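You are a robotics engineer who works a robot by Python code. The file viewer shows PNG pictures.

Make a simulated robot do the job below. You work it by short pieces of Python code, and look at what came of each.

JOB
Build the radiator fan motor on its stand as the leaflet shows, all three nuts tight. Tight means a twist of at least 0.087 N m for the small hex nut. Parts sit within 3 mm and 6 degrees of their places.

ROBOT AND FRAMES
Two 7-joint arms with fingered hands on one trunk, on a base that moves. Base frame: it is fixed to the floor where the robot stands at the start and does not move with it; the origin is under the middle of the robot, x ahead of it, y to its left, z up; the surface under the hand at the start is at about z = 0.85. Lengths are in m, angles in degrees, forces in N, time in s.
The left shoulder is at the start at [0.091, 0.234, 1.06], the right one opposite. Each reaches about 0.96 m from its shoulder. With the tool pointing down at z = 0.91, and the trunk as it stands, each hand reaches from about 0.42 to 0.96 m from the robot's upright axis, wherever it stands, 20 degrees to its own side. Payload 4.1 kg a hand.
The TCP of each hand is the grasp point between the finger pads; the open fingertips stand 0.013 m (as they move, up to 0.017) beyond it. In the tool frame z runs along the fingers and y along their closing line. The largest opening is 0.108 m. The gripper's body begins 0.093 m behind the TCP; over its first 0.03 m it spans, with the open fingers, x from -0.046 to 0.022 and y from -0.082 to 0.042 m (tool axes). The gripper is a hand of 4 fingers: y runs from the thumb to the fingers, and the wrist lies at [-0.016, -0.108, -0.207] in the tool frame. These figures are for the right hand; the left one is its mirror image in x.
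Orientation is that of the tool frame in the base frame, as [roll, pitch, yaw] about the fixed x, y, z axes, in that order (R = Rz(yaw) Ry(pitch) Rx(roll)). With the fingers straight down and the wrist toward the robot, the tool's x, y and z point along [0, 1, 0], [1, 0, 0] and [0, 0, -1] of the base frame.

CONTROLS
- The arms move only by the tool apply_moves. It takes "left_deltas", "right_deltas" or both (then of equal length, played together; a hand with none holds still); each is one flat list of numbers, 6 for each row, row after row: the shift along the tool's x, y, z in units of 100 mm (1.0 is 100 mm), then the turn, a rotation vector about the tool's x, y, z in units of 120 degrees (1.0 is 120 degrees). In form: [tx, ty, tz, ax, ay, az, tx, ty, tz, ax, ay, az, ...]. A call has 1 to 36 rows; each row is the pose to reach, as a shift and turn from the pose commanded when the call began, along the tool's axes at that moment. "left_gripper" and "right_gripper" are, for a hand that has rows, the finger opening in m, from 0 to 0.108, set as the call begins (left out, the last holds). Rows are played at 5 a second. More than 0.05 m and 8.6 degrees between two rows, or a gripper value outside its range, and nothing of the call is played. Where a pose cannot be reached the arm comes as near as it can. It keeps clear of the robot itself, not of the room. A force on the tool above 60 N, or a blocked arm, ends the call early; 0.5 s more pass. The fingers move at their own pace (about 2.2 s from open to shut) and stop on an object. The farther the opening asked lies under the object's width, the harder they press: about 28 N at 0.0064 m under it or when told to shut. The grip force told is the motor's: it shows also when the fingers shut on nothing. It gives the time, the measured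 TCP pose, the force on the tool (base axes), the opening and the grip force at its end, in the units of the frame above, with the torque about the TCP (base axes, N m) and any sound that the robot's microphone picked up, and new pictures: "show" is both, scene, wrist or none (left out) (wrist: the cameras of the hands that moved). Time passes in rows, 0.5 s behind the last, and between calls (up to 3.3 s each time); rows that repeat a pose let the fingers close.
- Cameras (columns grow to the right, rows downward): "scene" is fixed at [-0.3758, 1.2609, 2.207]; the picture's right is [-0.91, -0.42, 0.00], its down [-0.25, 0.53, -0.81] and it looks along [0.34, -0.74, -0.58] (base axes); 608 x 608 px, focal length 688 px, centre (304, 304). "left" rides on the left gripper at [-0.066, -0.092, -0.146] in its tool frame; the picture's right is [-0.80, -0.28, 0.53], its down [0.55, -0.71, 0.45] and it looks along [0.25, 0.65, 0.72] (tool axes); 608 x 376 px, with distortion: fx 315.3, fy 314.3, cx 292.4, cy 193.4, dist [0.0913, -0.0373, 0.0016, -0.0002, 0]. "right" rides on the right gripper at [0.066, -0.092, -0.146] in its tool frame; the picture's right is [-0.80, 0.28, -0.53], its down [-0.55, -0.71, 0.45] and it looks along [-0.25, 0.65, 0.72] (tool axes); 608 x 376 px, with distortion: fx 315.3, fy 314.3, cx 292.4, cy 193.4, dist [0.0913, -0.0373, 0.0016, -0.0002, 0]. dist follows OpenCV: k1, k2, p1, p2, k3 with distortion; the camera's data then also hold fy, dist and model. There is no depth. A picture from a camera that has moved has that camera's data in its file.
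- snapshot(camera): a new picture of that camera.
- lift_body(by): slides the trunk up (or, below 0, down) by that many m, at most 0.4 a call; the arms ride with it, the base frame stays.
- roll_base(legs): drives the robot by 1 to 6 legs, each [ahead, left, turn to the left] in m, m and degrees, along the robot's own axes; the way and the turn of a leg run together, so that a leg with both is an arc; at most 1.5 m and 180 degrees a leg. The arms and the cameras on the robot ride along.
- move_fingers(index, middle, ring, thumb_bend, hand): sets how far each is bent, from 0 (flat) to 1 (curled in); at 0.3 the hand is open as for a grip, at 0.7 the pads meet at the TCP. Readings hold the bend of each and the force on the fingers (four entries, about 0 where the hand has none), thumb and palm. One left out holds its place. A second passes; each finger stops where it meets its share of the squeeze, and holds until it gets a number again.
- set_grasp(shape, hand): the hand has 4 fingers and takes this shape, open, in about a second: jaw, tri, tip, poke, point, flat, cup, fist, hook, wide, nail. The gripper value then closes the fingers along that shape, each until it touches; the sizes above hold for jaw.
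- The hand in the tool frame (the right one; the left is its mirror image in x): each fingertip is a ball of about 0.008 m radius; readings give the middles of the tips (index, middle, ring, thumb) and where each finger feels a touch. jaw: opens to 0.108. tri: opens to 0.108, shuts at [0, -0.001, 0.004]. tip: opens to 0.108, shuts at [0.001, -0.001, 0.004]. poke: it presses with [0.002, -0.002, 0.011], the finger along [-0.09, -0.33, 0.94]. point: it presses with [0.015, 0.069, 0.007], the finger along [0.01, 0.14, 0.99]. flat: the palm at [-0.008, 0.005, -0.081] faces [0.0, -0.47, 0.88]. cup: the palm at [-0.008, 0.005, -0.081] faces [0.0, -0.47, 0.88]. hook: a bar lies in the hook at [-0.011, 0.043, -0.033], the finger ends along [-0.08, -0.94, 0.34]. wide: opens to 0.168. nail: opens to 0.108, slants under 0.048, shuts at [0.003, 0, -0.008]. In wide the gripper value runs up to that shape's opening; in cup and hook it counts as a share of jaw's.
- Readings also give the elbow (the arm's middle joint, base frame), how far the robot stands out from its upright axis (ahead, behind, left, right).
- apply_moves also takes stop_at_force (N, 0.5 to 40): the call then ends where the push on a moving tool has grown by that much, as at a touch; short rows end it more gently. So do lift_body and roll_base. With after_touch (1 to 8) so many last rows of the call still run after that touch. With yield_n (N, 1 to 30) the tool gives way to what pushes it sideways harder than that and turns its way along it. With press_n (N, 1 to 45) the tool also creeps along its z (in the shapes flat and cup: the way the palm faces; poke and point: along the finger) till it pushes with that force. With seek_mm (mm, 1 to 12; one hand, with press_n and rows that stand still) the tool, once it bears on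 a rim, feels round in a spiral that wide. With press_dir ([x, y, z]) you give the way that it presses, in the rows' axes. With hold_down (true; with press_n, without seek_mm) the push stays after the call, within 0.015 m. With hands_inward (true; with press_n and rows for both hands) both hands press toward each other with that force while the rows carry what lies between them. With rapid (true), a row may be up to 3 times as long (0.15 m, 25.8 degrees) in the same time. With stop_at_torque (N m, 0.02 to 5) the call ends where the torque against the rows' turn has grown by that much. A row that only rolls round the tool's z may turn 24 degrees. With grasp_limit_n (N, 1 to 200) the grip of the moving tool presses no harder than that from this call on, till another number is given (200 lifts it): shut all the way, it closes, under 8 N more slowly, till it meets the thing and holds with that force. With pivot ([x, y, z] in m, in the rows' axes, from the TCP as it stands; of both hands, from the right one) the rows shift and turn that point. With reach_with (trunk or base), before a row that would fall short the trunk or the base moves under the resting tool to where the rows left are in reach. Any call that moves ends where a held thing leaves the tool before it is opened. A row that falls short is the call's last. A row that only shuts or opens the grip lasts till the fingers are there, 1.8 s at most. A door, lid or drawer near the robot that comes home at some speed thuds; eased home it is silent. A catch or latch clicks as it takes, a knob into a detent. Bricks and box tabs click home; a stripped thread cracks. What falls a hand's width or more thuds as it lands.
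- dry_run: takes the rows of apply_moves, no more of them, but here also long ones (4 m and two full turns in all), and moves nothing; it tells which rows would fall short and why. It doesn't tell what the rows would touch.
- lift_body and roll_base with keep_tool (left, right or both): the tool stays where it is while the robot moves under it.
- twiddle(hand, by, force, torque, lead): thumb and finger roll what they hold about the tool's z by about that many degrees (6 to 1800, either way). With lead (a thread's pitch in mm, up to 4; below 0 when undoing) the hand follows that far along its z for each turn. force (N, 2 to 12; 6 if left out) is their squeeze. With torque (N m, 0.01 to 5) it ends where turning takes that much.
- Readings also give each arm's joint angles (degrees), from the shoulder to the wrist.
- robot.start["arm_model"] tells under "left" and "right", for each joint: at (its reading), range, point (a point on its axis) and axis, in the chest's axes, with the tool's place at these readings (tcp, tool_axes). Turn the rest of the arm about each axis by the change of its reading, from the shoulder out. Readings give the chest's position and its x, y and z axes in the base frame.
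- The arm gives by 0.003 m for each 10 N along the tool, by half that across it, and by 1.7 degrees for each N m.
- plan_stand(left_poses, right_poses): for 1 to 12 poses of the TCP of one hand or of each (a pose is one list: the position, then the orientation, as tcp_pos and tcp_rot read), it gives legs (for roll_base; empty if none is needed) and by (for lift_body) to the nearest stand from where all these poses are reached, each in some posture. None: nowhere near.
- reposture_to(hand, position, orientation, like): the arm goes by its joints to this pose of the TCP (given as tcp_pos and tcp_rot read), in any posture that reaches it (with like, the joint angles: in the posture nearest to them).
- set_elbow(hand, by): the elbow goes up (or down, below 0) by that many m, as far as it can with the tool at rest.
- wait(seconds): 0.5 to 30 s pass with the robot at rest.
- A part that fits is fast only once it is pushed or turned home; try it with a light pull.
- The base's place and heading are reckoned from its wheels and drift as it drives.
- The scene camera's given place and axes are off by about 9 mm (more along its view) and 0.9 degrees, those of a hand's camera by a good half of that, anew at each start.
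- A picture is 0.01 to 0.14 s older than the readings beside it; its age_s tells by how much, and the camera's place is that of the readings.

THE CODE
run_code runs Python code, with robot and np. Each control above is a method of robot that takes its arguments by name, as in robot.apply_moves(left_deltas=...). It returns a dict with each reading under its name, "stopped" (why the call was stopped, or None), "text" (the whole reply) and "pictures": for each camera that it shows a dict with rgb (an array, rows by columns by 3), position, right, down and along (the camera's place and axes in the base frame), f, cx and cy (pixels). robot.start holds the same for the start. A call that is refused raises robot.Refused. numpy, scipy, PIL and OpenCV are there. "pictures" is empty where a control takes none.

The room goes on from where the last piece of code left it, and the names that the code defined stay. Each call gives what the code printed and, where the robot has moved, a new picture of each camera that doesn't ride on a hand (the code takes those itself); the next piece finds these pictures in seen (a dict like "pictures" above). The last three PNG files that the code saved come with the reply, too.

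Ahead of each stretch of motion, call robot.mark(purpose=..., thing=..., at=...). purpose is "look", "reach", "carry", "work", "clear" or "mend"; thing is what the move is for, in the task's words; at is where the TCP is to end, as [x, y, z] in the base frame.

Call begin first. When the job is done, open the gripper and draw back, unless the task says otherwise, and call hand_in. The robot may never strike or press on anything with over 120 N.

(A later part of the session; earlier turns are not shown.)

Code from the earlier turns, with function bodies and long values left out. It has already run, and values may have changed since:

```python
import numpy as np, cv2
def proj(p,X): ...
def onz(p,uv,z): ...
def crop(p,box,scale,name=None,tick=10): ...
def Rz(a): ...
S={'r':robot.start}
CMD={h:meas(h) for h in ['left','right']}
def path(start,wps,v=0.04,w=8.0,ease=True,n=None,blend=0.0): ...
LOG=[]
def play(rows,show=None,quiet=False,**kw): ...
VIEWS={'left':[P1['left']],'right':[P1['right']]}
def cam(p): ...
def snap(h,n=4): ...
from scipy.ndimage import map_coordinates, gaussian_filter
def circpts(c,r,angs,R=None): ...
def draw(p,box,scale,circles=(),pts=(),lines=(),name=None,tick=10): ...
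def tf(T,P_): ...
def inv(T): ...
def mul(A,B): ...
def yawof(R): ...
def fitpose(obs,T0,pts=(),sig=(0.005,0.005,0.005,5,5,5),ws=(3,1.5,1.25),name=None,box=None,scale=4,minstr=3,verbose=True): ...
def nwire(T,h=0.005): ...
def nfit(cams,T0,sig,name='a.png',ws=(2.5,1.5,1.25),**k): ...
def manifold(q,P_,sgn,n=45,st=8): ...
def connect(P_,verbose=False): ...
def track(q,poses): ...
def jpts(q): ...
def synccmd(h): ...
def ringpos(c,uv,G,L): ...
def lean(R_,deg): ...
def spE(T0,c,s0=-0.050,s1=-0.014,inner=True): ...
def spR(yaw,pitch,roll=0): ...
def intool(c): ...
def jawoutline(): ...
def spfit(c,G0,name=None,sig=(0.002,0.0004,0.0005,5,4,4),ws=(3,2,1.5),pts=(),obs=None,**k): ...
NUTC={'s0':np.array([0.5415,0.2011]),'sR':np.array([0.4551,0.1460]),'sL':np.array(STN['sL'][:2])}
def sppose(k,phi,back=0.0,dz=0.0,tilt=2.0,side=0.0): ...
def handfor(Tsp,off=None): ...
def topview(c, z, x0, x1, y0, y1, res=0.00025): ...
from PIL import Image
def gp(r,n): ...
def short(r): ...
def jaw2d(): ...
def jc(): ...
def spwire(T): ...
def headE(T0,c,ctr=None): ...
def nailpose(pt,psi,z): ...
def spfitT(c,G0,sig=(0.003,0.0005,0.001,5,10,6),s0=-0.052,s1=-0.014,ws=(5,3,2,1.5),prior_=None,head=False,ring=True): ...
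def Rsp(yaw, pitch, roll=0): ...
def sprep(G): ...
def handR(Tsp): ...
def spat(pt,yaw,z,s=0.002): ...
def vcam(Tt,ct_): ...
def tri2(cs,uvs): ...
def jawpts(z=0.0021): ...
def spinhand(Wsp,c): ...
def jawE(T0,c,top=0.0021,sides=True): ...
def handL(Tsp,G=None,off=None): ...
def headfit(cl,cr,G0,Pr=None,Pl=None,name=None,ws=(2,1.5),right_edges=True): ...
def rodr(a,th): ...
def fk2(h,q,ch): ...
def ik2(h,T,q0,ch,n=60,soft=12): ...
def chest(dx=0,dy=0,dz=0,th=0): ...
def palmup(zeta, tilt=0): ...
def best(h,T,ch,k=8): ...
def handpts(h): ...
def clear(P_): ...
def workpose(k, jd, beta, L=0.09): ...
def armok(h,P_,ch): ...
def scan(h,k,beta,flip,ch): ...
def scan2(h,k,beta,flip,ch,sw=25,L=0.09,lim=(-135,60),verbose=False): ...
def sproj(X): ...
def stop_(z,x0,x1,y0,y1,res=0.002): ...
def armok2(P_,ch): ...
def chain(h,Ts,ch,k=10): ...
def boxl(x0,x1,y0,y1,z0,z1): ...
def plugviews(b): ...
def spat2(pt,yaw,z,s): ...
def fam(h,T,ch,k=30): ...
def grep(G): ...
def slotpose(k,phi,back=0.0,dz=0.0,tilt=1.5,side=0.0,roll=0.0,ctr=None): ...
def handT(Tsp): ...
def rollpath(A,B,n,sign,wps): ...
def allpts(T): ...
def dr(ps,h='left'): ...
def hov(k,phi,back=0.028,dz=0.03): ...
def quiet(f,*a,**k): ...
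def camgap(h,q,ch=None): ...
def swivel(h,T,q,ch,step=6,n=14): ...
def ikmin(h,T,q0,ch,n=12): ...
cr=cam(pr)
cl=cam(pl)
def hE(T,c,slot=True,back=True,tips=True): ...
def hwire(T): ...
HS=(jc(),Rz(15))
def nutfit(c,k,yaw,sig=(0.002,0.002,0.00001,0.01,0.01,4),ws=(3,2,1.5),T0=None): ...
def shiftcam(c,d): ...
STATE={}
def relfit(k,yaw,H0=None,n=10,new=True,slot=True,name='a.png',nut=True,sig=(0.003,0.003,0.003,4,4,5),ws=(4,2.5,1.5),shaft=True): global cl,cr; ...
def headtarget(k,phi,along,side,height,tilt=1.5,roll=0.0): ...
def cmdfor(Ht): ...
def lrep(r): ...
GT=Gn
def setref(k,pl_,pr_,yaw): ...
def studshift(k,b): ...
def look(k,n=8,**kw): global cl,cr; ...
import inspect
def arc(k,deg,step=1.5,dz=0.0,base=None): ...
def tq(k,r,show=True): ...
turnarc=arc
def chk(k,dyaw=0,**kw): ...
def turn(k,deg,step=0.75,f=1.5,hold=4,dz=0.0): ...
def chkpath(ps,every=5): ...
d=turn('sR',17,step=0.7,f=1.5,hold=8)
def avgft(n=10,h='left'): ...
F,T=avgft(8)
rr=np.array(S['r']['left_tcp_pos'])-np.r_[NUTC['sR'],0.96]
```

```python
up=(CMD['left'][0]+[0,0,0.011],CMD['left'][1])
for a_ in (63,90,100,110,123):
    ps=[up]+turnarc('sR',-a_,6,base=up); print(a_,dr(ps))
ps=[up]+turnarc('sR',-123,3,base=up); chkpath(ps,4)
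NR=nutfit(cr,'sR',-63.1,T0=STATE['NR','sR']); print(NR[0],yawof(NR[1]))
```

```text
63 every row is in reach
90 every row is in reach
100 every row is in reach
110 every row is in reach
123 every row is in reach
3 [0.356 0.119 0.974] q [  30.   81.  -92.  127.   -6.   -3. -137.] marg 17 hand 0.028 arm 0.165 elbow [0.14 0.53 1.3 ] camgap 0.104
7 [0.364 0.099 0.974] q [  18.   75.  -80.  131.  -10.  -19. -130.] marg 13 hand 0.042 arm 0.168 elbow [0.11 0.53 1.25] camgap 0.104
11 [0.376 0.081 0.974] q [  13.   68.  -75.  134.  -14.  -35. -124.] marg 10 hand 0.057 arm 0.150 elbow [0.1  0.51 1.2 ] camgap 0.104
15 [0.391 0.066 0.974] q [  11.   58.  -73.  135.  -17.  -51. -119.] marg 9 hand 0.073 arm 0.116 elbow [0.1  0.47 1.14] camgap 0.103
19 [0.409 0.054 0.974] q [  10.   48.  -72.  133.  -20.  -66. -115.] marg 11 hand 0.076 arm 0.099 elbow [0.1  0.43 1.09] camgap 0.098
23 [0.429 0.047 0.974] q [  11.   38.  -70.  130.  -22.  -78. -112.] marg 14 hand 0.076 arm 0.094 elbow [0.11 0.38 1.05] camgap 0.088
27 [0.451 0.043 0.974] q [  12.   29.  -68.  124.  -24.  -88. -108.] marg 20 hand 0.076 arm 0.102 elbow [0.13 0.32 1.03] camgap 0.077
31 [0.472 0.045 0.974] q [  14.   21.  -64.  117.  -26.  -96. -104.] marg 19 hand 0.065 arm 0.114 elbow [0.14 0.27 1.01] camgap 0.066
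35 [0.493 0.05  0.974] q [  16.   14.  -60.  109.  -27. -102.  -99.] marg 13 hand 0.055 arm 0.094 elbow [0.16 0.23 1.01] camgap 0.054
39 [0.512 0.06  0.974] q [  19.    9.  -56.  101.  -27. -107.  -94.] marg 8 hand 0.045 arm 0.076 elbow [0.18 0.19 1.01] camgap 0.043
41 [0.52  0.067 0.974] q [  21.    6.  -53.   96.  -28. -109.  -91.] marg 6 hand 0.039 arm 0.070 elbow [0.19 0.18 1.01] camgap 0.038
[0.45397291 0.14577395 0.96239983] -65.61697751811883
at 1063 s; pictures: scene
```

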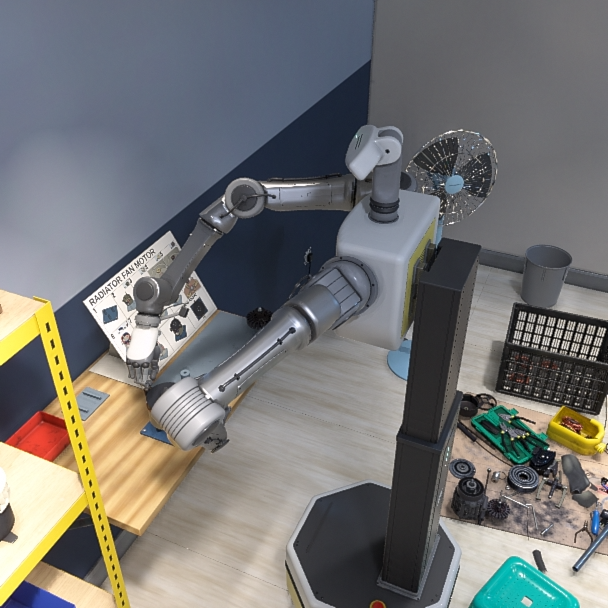

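```python
def shE(H,c,s0=0.005,s1=0.045):
    E=spE(mul(H,inv(HS)),c,s0,s1,inner=False)[-2:]; Ti=inv(HS)
    return [dict(e,P=tf(Ti,e['P']),T=e['T']@Ti[1].T,O=e['O']@Ti[1].T) for e in E]
def rfit(k,pv,phi,height,along=-0.0012,side=0.0,ws=(4,3,2,1.5),name=None,verbose=True):
    c=cam(pv) if 'hand' in pv and 'T' not in pv else pv; ref=STATE['ref',k]
    d,e=studshift(k,c); NR=onz(c,np.array([proj(ref['b'],ref['NR'])[0]+d]),0.9624)[0]; ctr=np.r_[NUTC[k],0.9624]; b=shiftcam(c,ctr-NR)
    H=headtarget(k,phi,along,side,height,0,0)
    for it in range(2): H=fitpose([(b,hE(H,b,False)+shE(H,b))],H,sig=(0.003,0.003,0.00002,0.02,0.02,6),ws=ws if it==0 else (1.5,),minstr=4,verbose=False)
    ph=yawof(H[1]); q=(H[0]-np.r_[NUTC[k],0.9599])@Rz(ph)*1000
    if verbose: print('slot %.1f along %.2f side %.2f (height %.1f) studres %.2f'%(ph,q[0],q[1],q[2],e))
    m=proj(b,ctr)[0]; w=40; bx=(m[0]-w,m[1]-w,m[0]+w,m[1]+w)
    im=cv2.resize(draw(b,bx,200/w,lines=hwire(H)[:1],pts=[tf(H,e_['P'])[i] for e_ in shE(H,b) for i in (-1,-6)],tick=0),(400,400))
    return H,b,im
V=VIEWS['right']; ims=[]
for v,phi,hh in [(V[-11],112,.0046),(V[-10],109,.0046),(V[-9],108,.0037),(V[-8],109,.002),(V[-7],105,.0016),(V[-5],90,.0012),(V[-4],70,.0005),(V[-3],46,0),(V[-1],24,0)]:
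    print(round(v['reading']['time_s'],1),'hand yaw %.1f'%v['reading']['left_tcp_rot'][2],end=' '); ims.append(rfit('sR',v,phi,hh)[2])
Image.fromarray(np.vstack([np.hstack(ims[i:i+3]) for i in (0,3,6)]).astype(np.uint8)).save('a.png')
```

```text
1024.1 hand yaw -86.3 slot 111.5 along -3.52 side 0.51 (height 4.6) studres 0.03
1025.6 hand yaw -88.9 slot 107.9 along -1.25 side 0.83 (height 4.6) studres 0.02
1027.1 hand yaw -88.1 slot 106.2 along -1.55 side -0.23 (height 3.7) studres 0.02
1029.2 hand yaw -88.1 slot 108.2 along -1.15 side -0.27 (height 2.0) studres 0.02
1031.5 hand yaw -93.1 slot 103.6 along -0.72 side -0.17 (height 1.6) studres 0.02
1036.8 hand yaw -107.8 slot 85.4 along -1.69 side -0.33 (height 1.2) studres 0.02
1043.1 hand yaw -127.9 slot 68.7 along -0.30 side 0.02 (height 0.5) studres 0.05
1050.4 hand yaw -151.9 slot 41.0 along -1.55 side -0.40 (height 0.0) studres 0.05
1059.1 hand yaw -171.8 slot 25.1 along -0.83 side 1.02 (height -0.0) studres 0.04
at 1063 s; pictures: a.png
```

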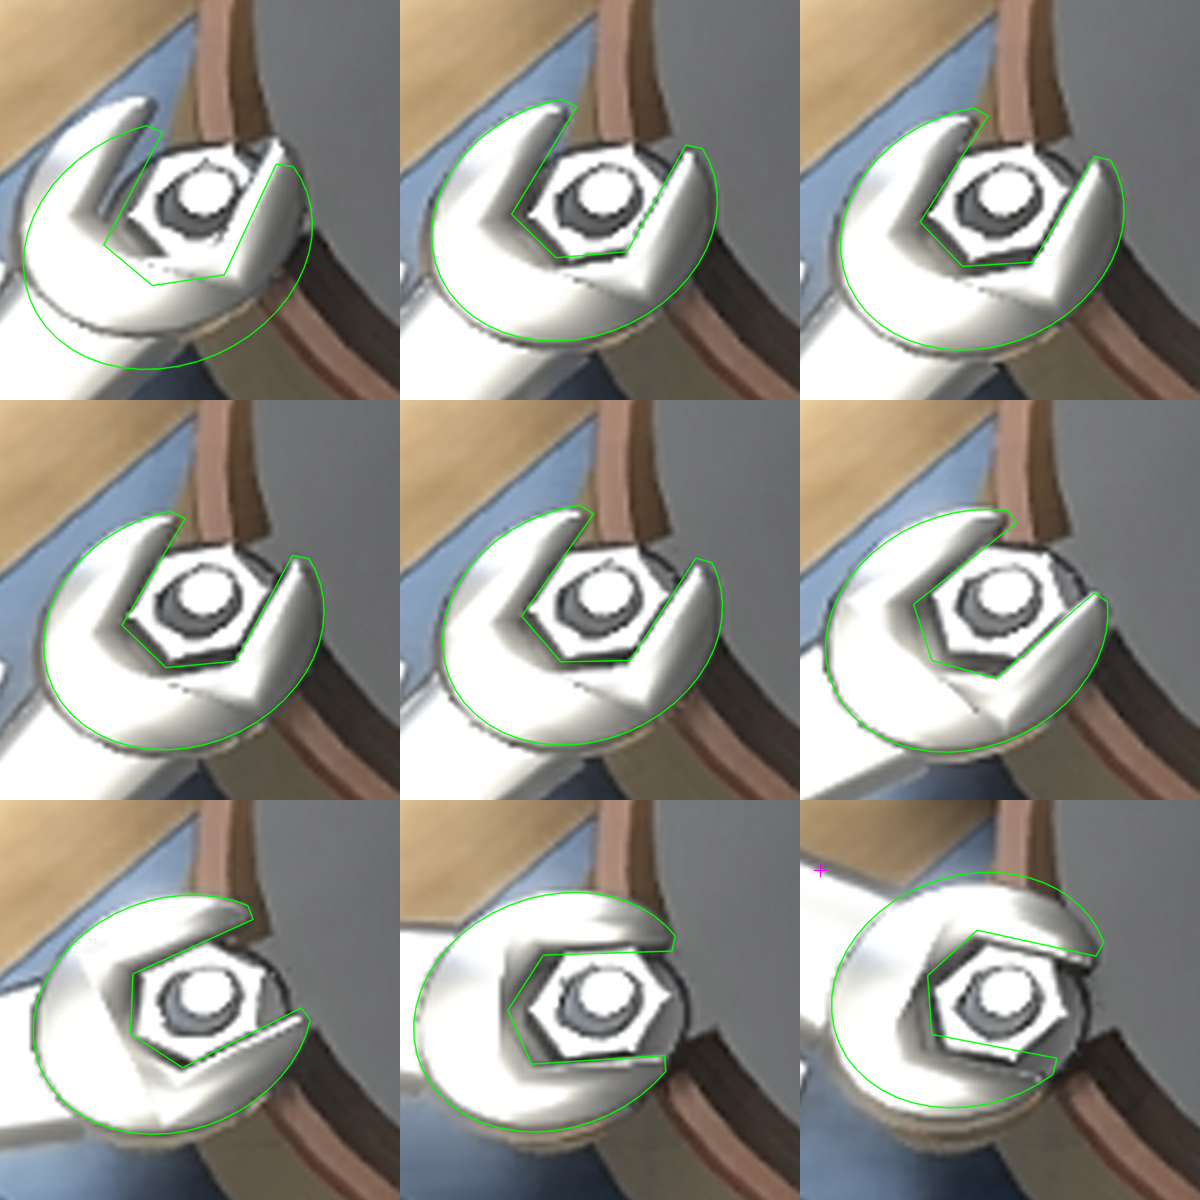

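```python
def backswing(k,deg,dzend=0.0062,lift=0.0095,shift=(0,0)):
    p0,R0=CMD['left']; c=np.r_[NUTC[k],0]; ps=[(p0+[0,0,z],R0) for z in (0.002,0.005,0.008)]
    n=int(np.ceil(deg/7.5))+1; w=np.ones(n); w[0]=0.5; w[-1]=0.45; f=np.cumsum(w)/w.sum()
    for t in f:
        Q=Rz(deg*t); z=lift if t<0.8 else lift+(dzend-lift)*(t-0.8)/0.2*0.6
        ps.append((c+Q@(p0-c)+[shift[0]*t,shift[1]*t,z],Q@R0))
    ps.append((ps[-1][0]*[1,1,0]+[0,0,p0[2]+dzend],ps[-1][1])); return ps
def score(H,b):
    g=cv2.GaussianBlur(b['rgb'].astype(np.float32).mean(2),(0,0),0.6); s=0
    for ed in hE(H,b,False)+shE(H,b):
        uv=proj(b,tf(H,ed['P'])); t=proj(b,tf(H,ed['P']+ed['T']))-uv; t/=np.linalg.norm(t,axis=1,keepdims=True); n=np.c_[-t[:,1],t[:,0]]
        f=lambda q:map_coordinates(g,[q[:,1],q[:,0]],order=1); s+=np.minimum(np.abs(f(uv+0.8*n)-f(uv-0.8*n)),40).sum()
    return s
def rlook(k,height,n=8,name='a.png',phi=None,grid=(-0.002,0,0.002)):
    global cl,cr
    STATE['cmd']=CMD['left']; cl=cam(snap('left',4)); pv=snap('right',n); cr=cam(pv)
    phi=phi if phi is not None else (S['r']['left_tcp_rot'][2]+196.5)%360
    R_=[rfit(k,pv,phi,height,-0.0012+a_,s_,verbose=False,ws=(2.5,1.5)) for a_ in grid for s_ in grid]
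    H,b,im=max(R_,key=lambda x:score(x[0],x[1])); STATE['H']=H; STATE['b']=b
    ph=yawof(H[1]); q=(H[0]-np.r_[NUTC[k],0.9599])@Rz(ph)*1000; print('slot %.1f (by hand %.1f) along %.2f side %.2f (assumed height %.1f)'%(ph,phi,q[0],q[1],q[2])); STATE['rel']=(q,ph)
    ctr=np.r_[NUTC[k],0.9624]; m=proj(b,ctr)[0]; w=40*0.18/np.linalg.norm(b['position']-ctr); bx=(m[0]-w,m[1]-w,m[0]+w,m[1]+w); i0=cv2.resize(crop(b,bx,200/w,None,0),(400,400))
    m=proj(cl,tf(mul(mul(cl['T'],GT),HS),[0,0,0]))[0]; w=36; i2=cv2.resize(crop(cl,(m[0]-w,m[1]-w,m[0]+w,m[1]+w),200/w,None,0),(400,400)); i2=255*(i2/255.)**0.7
    Image.fromarray(np.hstack([i0,im,i2]).astype(np.uint8)).resize((1500,500),Image.BICUBIC).save(name); return H
ps=backswing('sR',60); ps+=[ps[-1]]; print(len(ps),dr(ps))
robot.mark(purpose='work',thing='reset spanner on hex nut',at=[float(x) for x in ps[-1][0]])
r=play({'left':ps},quiet=True); lrep(r); print(r['left_joint angles'],r['left_tcp_rot'])
H=rlook('sR',0.006)
```

```text
14 every row is in reach
t 1066.6 stop None p [0.4138, 0.0512, 0.9704] track [-0.3 -0.6  0.9] F [-0.5, 0.0, 0.7] mean None T [0.01, 0.0, 0.01] gf 14.0 ff [6.0, 4.9, 0.0, 0.0, 10.6, 0.0]
[8.7, 44.6, -70.7, 132.1, -21.1, -68.1, -115.6] [-95.6, 1.6, -111.4]
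slot 83.0 (by hand 85.1) along -1.93 side -2.22 (assumed height 6.0)
at 1067 s; pictures: scene, a.png
```

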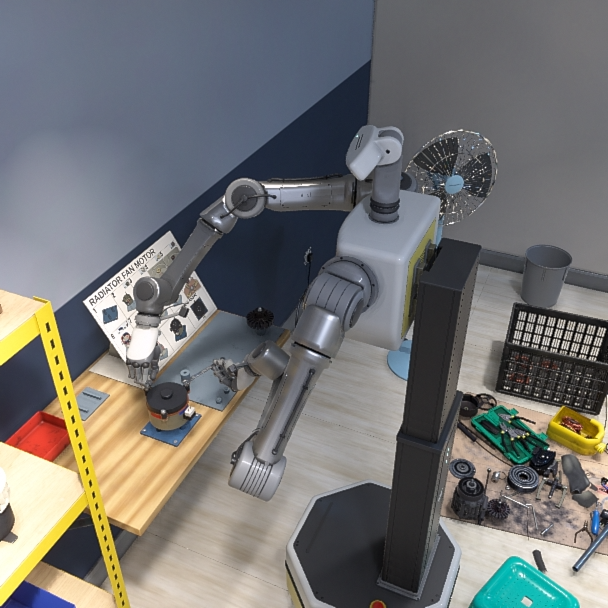

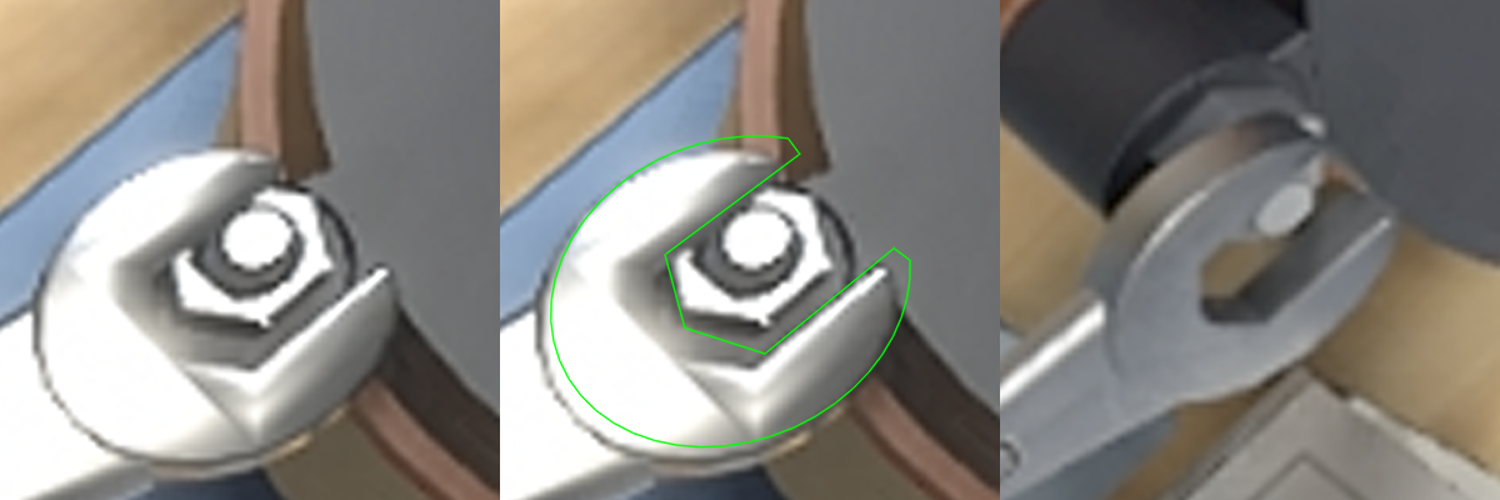

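```python
H=rlook('sR',0.005,grid=(-0.003,-0.002,-0.001,0,0.001))
NR=nutfit(cr,'sR',-65.6,T0=STATE['NR','sR']); print(NR[0],yawof(NR[1]))
m=proj(cl,tf(mul(mul(cl['T'],GT),HS),[0,0,0]))[0]; im=crop(cl,(m[0]-45,m[1]-40,m[0]+35,m[1]+40),12,None,0); Image.fromarray((255*(im/255.)**0.55).astype(np.uint8)).save('b.png')
```

```text
slot 80.8 (by hand 85.1) along -3.01 side -2.63 (assumed height 5.0)
[0.45389179 0.14553169 0.96239986] -64.27201922773365
at 1067 s; pictures: a.png, b.png
```

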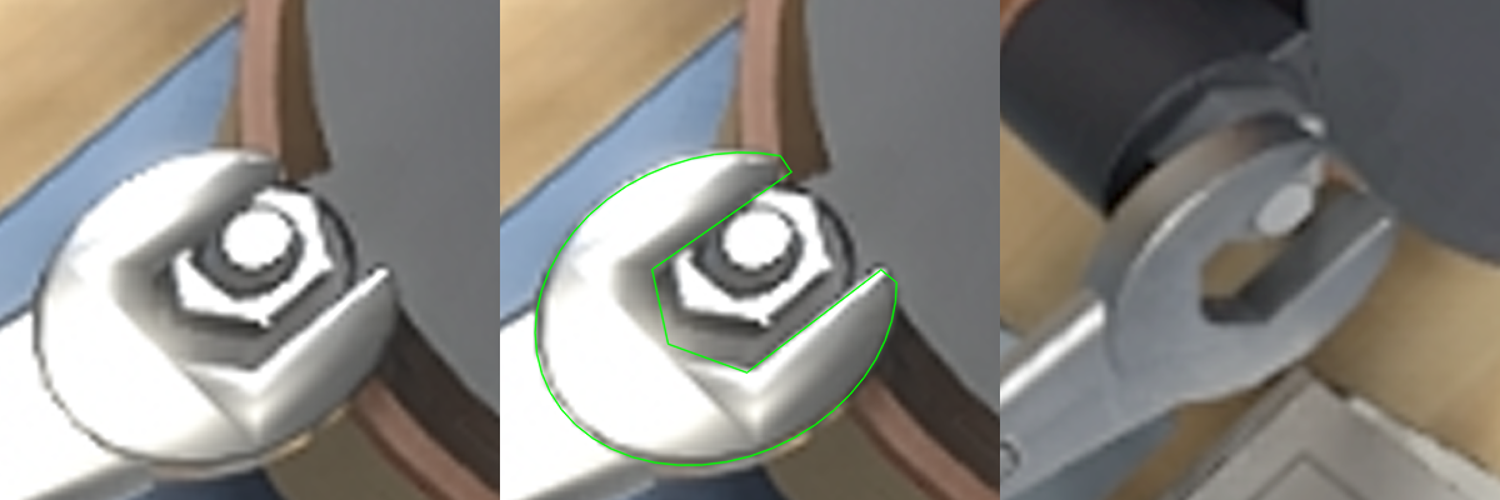

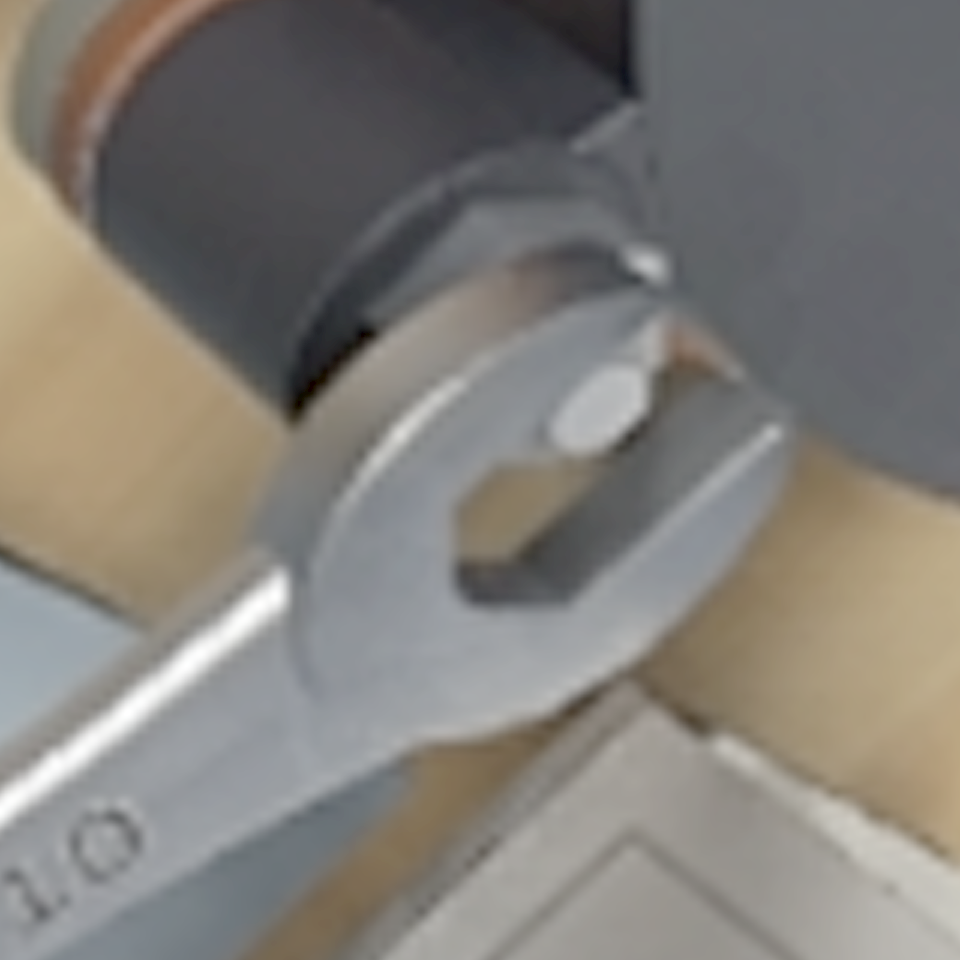

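```python
VL=VIEWS['left']; print([(i,round(v['reading']['time_s'],1)) for i,v in enumerate(VL) if v['reading']['time_s']>990])
ims=[]
for i,v in enumerate(VL):
    if 1005<v['reading']['time_s']<1021:
        c=cam(v); m=proj(c,np.r_[NUTC['sR'],0.96])[0]
        if 20<m[0]<590 and 20<m[1]<356:
            im=crop(c,(m[0]-25,m[1]-25,m[0]+25,m[1]+25),8,None,0); im=cv2.resize((255*(im/255.)**0.55).astype(np.uint8),(400,400)); cv2.putText(im,str(i),(5,20),0,0.7,(0,255,0),2); ims.append(im)
ims=ims[-9:]
while len(ims)%3: ims.append(ims[0]*0)
Image.fromarray(np.vstack([np.hstack(ims[i:i+3]) for i in range(0,len(ims),3)])).save('a.png')
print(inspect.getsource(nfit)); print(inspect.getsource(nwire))
```

```text
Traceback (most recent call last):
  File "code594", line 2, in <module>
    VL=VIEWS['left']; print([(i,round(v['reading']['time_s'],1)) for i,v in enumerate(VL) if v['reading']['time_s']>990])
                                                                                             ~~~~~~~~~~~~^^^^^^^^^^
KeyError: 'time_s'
at 1067 s; pictures: none, as the robot has not moved
```

```python
tm=lambda v:v['reading'].get('time_s',0)
print([(i,round(tm(v),1)) for i,v in enumerate(VL) if tm(v)>990])
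ims=[]
for i,v in enumerate(VL):
    if 1000<tm(v)<1021:
        c=cam(v); m=proj(c,np.r_[NUTC['sR'],0.96])[0]
        if 20<m[0]<590 and 20<m[1]<356:
            im=crop(c,(m[0]-25,m[1]-25,m[0]+25,m[1]+25),8,None,0); im=cv2.resize((255*(im/255.)**0.55).astype(np.uint8),(400,400)); cv2.putText(im,str(i),(5,20),0,0.7,(0,255,0),2); ims.append(im)
ims=ims[-9:]
while len(ims)%3: ims.append(ims[0]*0)
Image.fromarray(np.vstack([np.hstack(ims[i:i+3]) for i in range(0,len(ims),3)])).save('a.png')
```

```text
[(214, 990.1), (215, 999.9), (216, 999.9), (217, 1001.5), (218, 1003.5), (219, 1005.9), (220, 1017.1), (221, 1017.1), (222, 1018.6), (223, 1020.5), (224, 1020.5), (225, 1022.2), (226, 1022.2), (227, 1024.1), (228, 1024.1), (229, 1025.6), (230, 1027.1), (231, 1029.2), (232, 1031.5), (233, 1031.5), (234, 1036.8), (235, 1043.1), (236, 1050.4), (237, 1052.0), (238, 1059.1), (239, 1066.6), (240, 1066.6)]
at 1067 s; pictures: a.png
```

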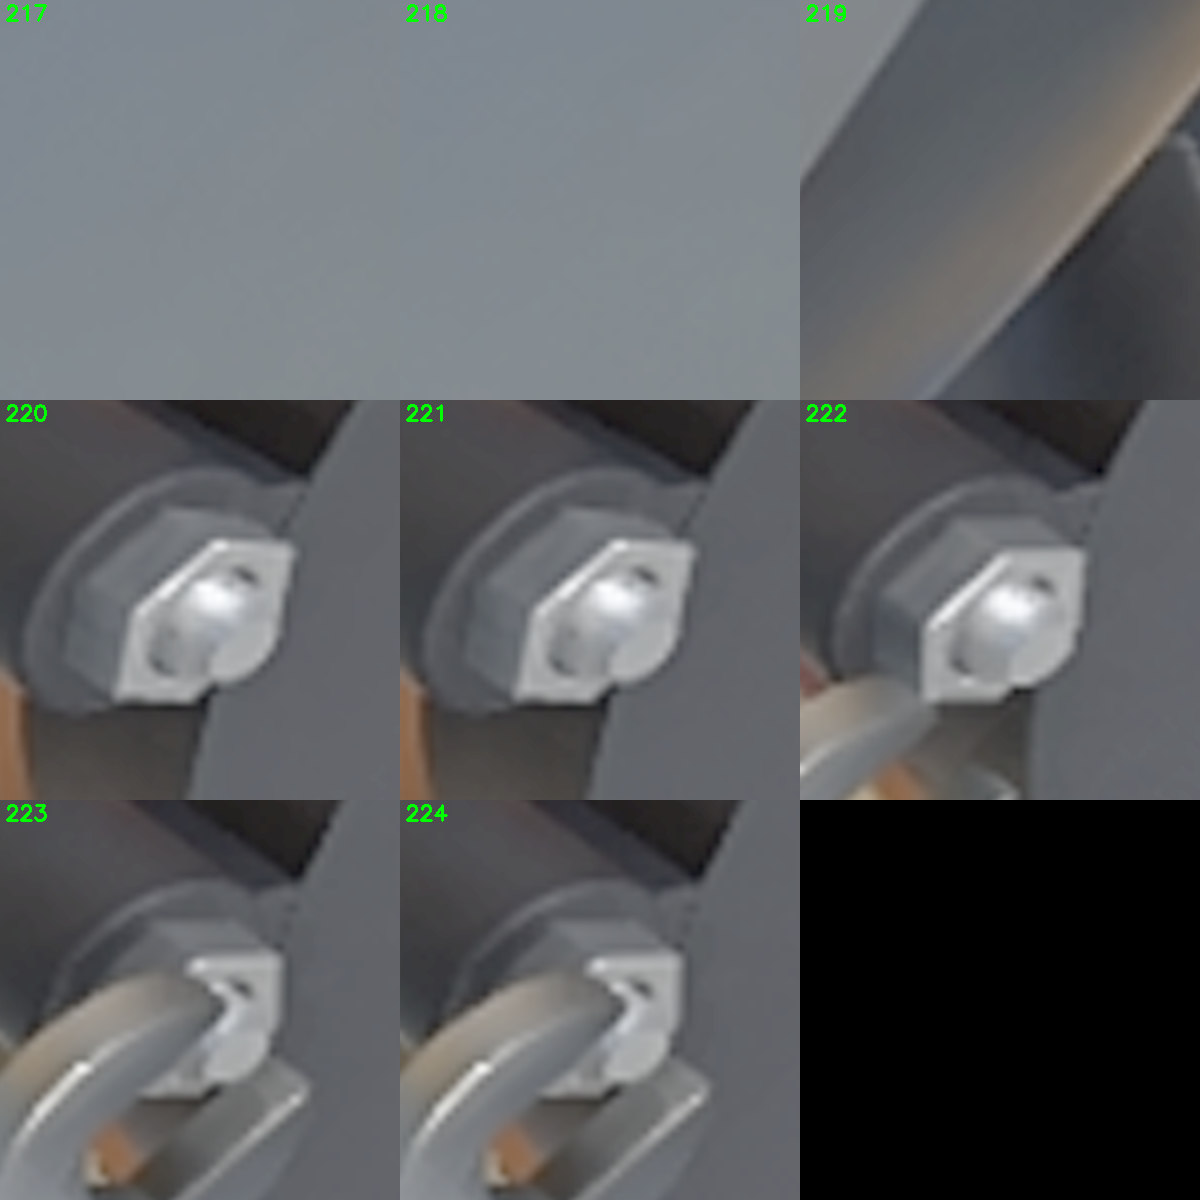

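```python
v=VL[221]; c=cam(v); c=dict(c); c['rgb']=(VL[220]['rgb'].astype(np.float32)+VL[221]['rgb'].astype(np.float32))/2; c['rgb']=(255*(c['rgb']/255)**0.55).astype(np.uint8)
N=nutfit(cam(v),'sR',21); print(N[0],yawof(N[1]))
m=proj(c,N[0])[0]; bx=(m[0]-27,m[1]-22,m[0]+17,m[1]+18)
ims=[]
for g,rl in ((0,0.0075),(0.0008,0.0075)):
    L=nwire(N)[:2]+[circpts(N[0]-[0,0,0.005+g],rl,np.arange(0,361,10)),circpts(N[0]+[0,0,0.004-g],0.0026,np.arange(0,361,10))]
    ims.append(draw(c,bx,16,lines=L,tick=0))
ims.append(crop(c,bx,16,None,0)); ims.append(ims[-1]*0)
Image.fromarray(np.vstack([np.hstack(ims[:2]),np.hstack(ims[2:])])).save('a.png')
d=c['position']-N[0]; print('elev',np.degrees(np.arctan2(d[2],np.hypot(*d[:2]))),np.linalg.norm(d))
```

```text
[0.45450125 0.14451774 0.96239989] 20.991581849604774
elev 36.68859880091712 0.1904254595820184
at 1067 s; pictures: a.png
```

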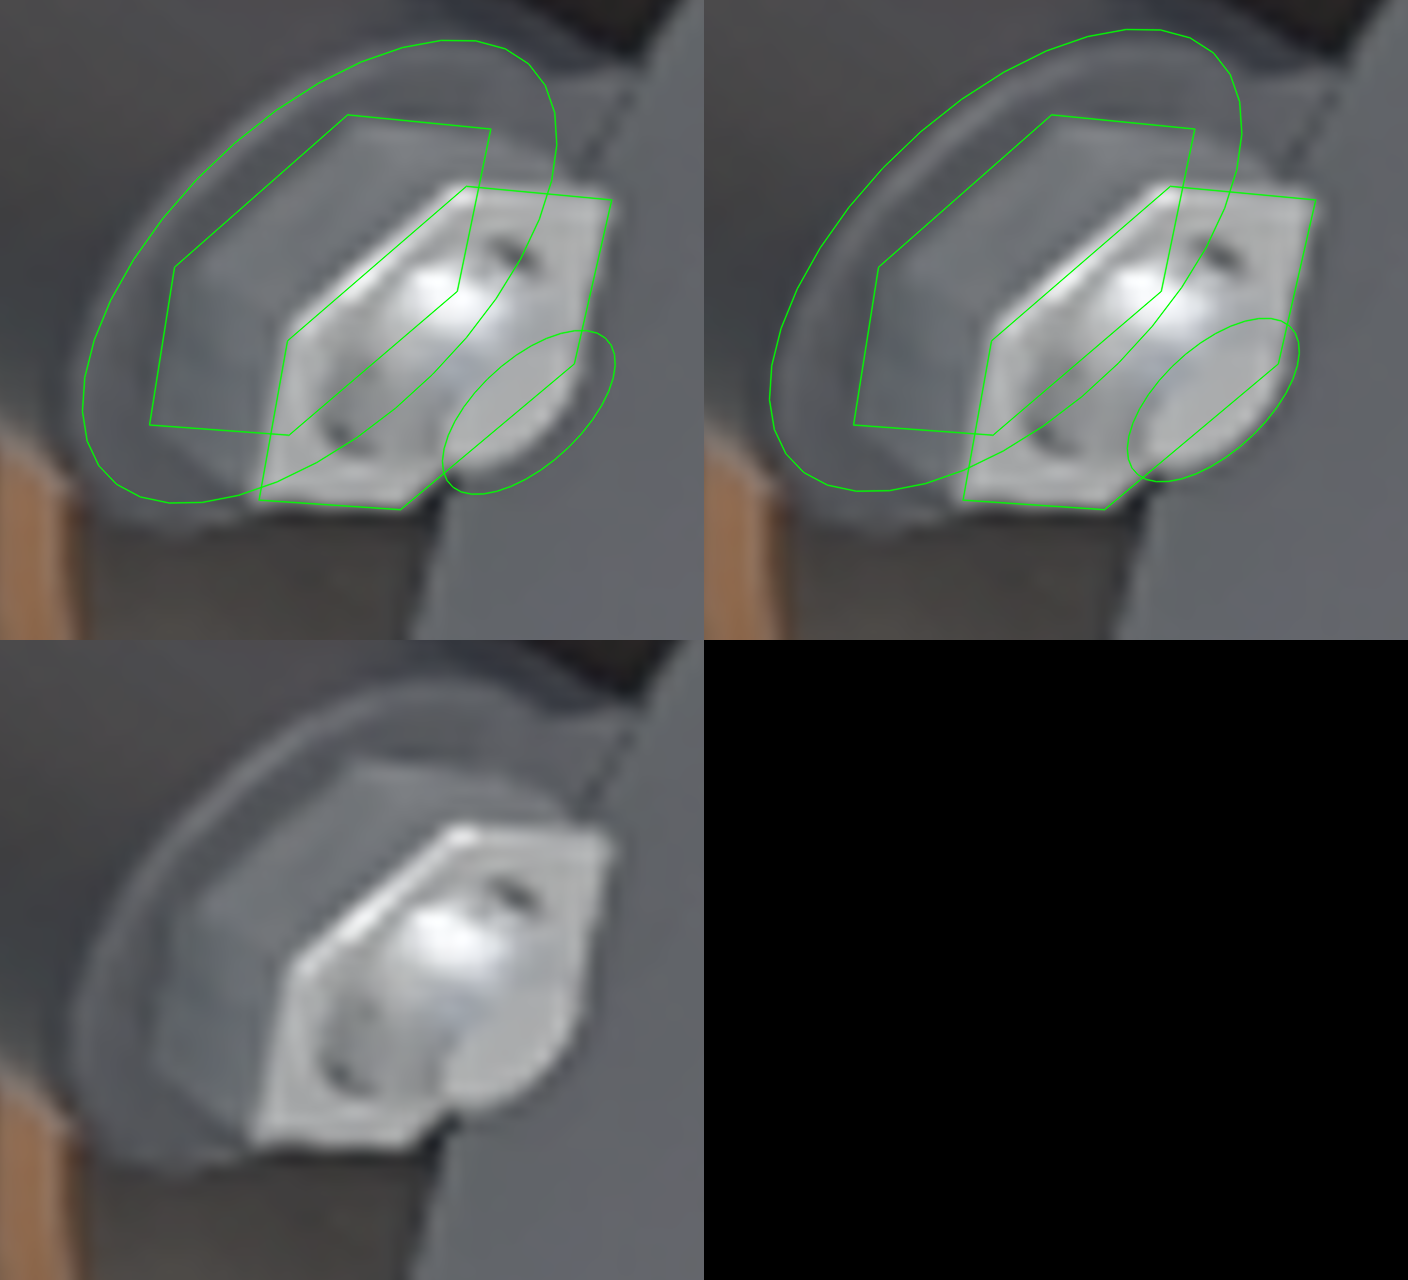

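```python
def nudge(k,dz=0.0,along=-1.2,side=-0.25,dyaw=0.0,gain=1.0,hold=2,step=0.0012):
    q,ph=STATE['rel']; d=Rz(ph)@np.array([along-q[0],side-q[1],0])*0.001*gain+[0,0,dz]
    p0,R0=CMD['left']; c=np.r_[NUTC[k],0]; Q=Rz(dyaw); C=(c+Q@(p0-c)+d,Q@R0)
    ps=path(CMD['left'],[C],step if abs(dyaw)<0.1 else 0.003,1.5); ps+=[ps[-1]]*hold; t=dr(ps); assert t.startswith('every'),t
    r=play({'left':ps},quiet=True); print('moved',(d*1000).round(1)); lrep(r); return r
r=nudge('sR',dz=-0.0005)
H=rlook('sR',0.0047,grid=(-0.0015,-0.0005,0.0005,0.0015))
```

```text
moved [-2.1  2.2 -0.5]
t 1068.3 stop None p [0.4125, 0.0536, 0.9693] track [ 0.5 -0.4  0.3] F [-0.7, 0.2, -0.1] mean [0.03, 0.03, -0.23] T [0.02, 0.0, 0.02] gf 14.3 ff [6.3, 4.7, 0.0, 0.0, 10.7, 0.0]
slot 82.8 (by hand 84.9) along 0.30 side -0.18 (assumed height 4.7)
at 1068 s; pictures: scene, a.png
```

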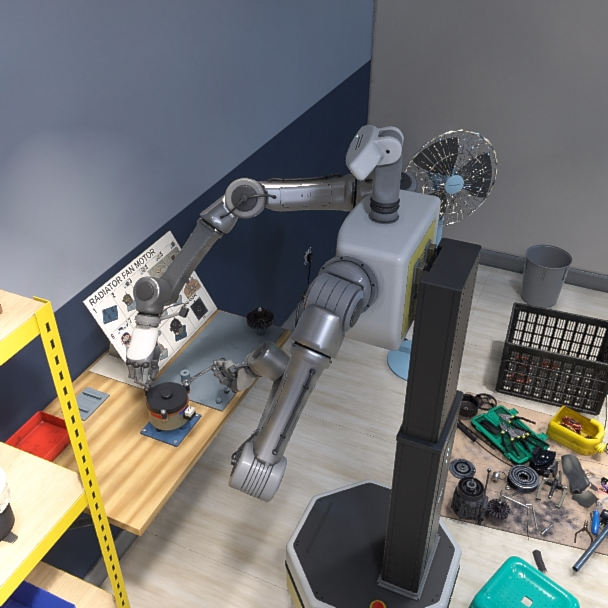

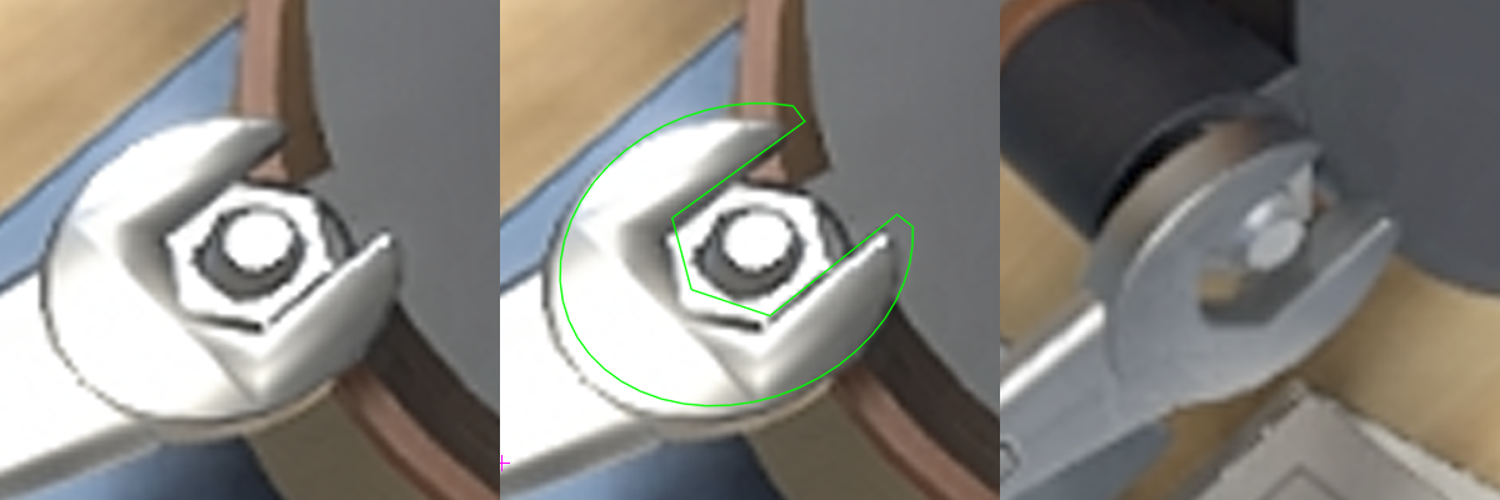

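```python
STATE['rel']=(np.array([-1.2,-0.25,0]),84)
r=nudge('sR',dz=-0.0047,hold=2,step=0.001)
H=rlook('sR',0.002,grid=(-0.001,0,0.001))
```

```text
moved [ 0.   0.  -4.7]
t 1070.4 stop None p [0.4125, 0.0523, 0.964] track [ 0.5 -1.7 -0.3] F [0.3, -0.1, -0.5] mean [0.06, 0.14, -0.14] T [0.04, 0.01, -0.01] gf 14.2 ff [5.5, 5.2, 0.0, 0.0, 10.6, 0.0]
slot 83.8 (by hand 84.9) along 0.85 side 0.34 (assumed height 2.0)
at 1070 s; pictures: scene, a.png
```

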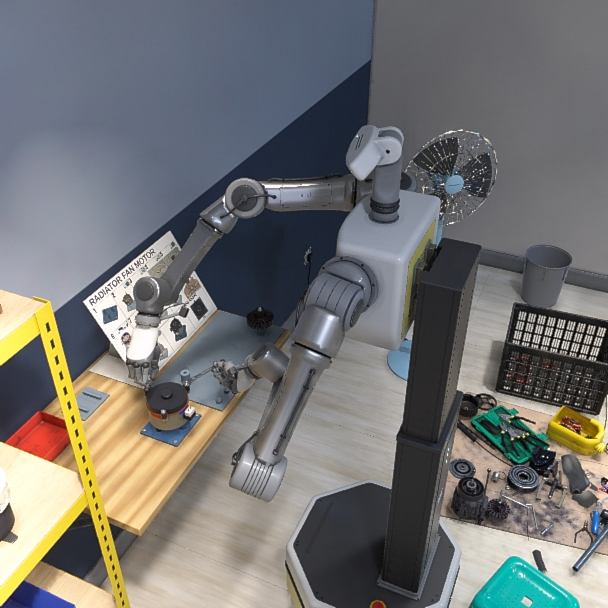

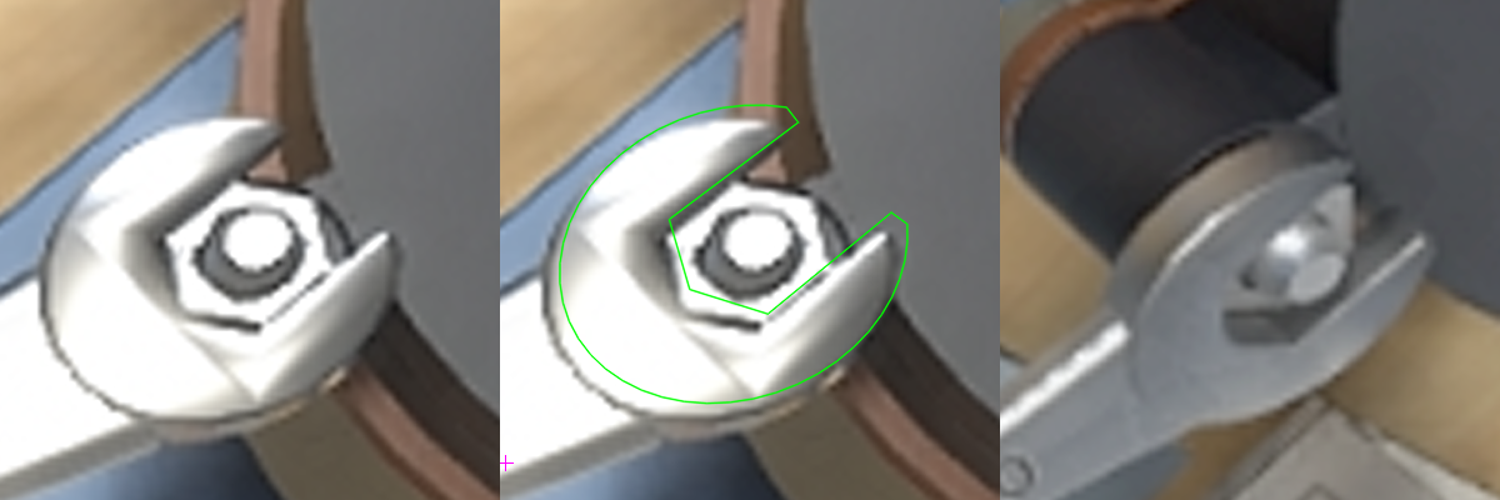

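```python
d=turn('sR',25,step=0.9,f=1.5,hold=6,dz=-0.0007)
H=rlook('sR',0.001,grid=(-0.001,0,0.001))
```

```text
CMD reset to measured
  CMD corrected by [ 0.3 -1.7 -0.7]
t 1075.8 stop stopped in row 25 (left hand): the force on the tool changed by as much as was asked; the commanded pose now lies on the row's line, as far along as the tool got p [0.3827, 0.0755, 0.9642] track [-0.3  1.7  0.7] F [0.0, 0.4, -0.2] mean None T [-0.02, -0.01, 0.0] gf 14.2 ff [6.7, 4.6, 0.1, 0.1, 10.8, 0.0]
  turned -20.7 j [  10.   62.  -73.  133.  -16.  -42. -122.]
  twist: rxF -0.043 + Tz 0.000 = -0.043 | radial F -0.28 Fz 0.23
slot 60.3 (by hand 64.2) along -0.78 side -0.68 (assumed height 1.0)
at 1076 s; pictures: scene, a.png
```

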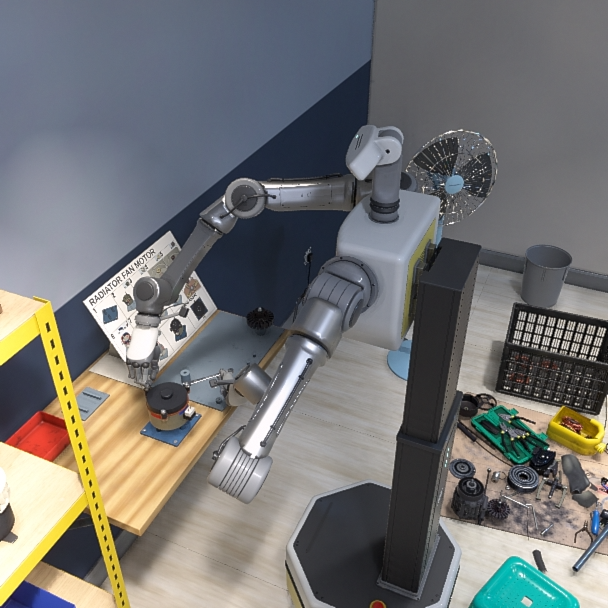

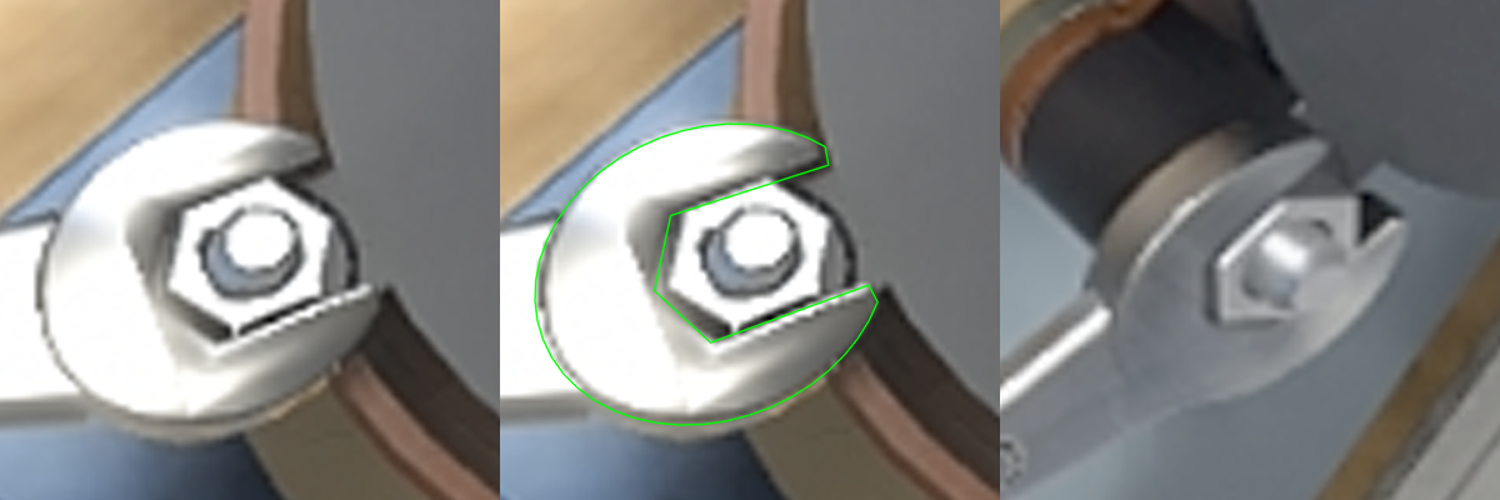

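```python
def nyaw(k,guess):
    N=nutfit(cr,k,guess,T0=STATE['NR',k]); y=yawof(N[1]); print('nut flats at %.1f'%((y+90)%60),'raw',round(y,1)); return y
y=nyaw('sR',-85)
d=turn('sR',18,step=0.65,f=1.5,hold=6)
H=rlook('sR',0.000,grid=(-0.001,0,0.001)); y=nyaw('sR',y+d)
```

```text
nut flats at 3.9 raw -86.1
  CMD reset to measured
t 1079.2 stop stopped in row 14 (left hand): the force on the tool changed by as much as was asked; the commanded pose now lies on the row's line, as far along as the tool got p [0.3731, 0.0852, 0.9631] track [0. 0. 0.] F [-2.4, -1.1, 0.5] mean None T [-0.02, 0.03, 0.01] gf 13.8 ff [6.5, 4.6, 0.0, 0.0, 10.8, 0.0]
  turned -9.2 j [  13.   69.  -76.  132.  -14.  -30. -126.]
  twist: rxF -0.070 + Tz 0.010 = -0.060 | radial F 2.60 Fz 0.93
slot 52.9 (by hand 55.0) along -0.56 side -0.34 (assumed height 0.0)
nut flats at 55.0 raw -95.0
at 1079 s; pictures: scene, a.png
```

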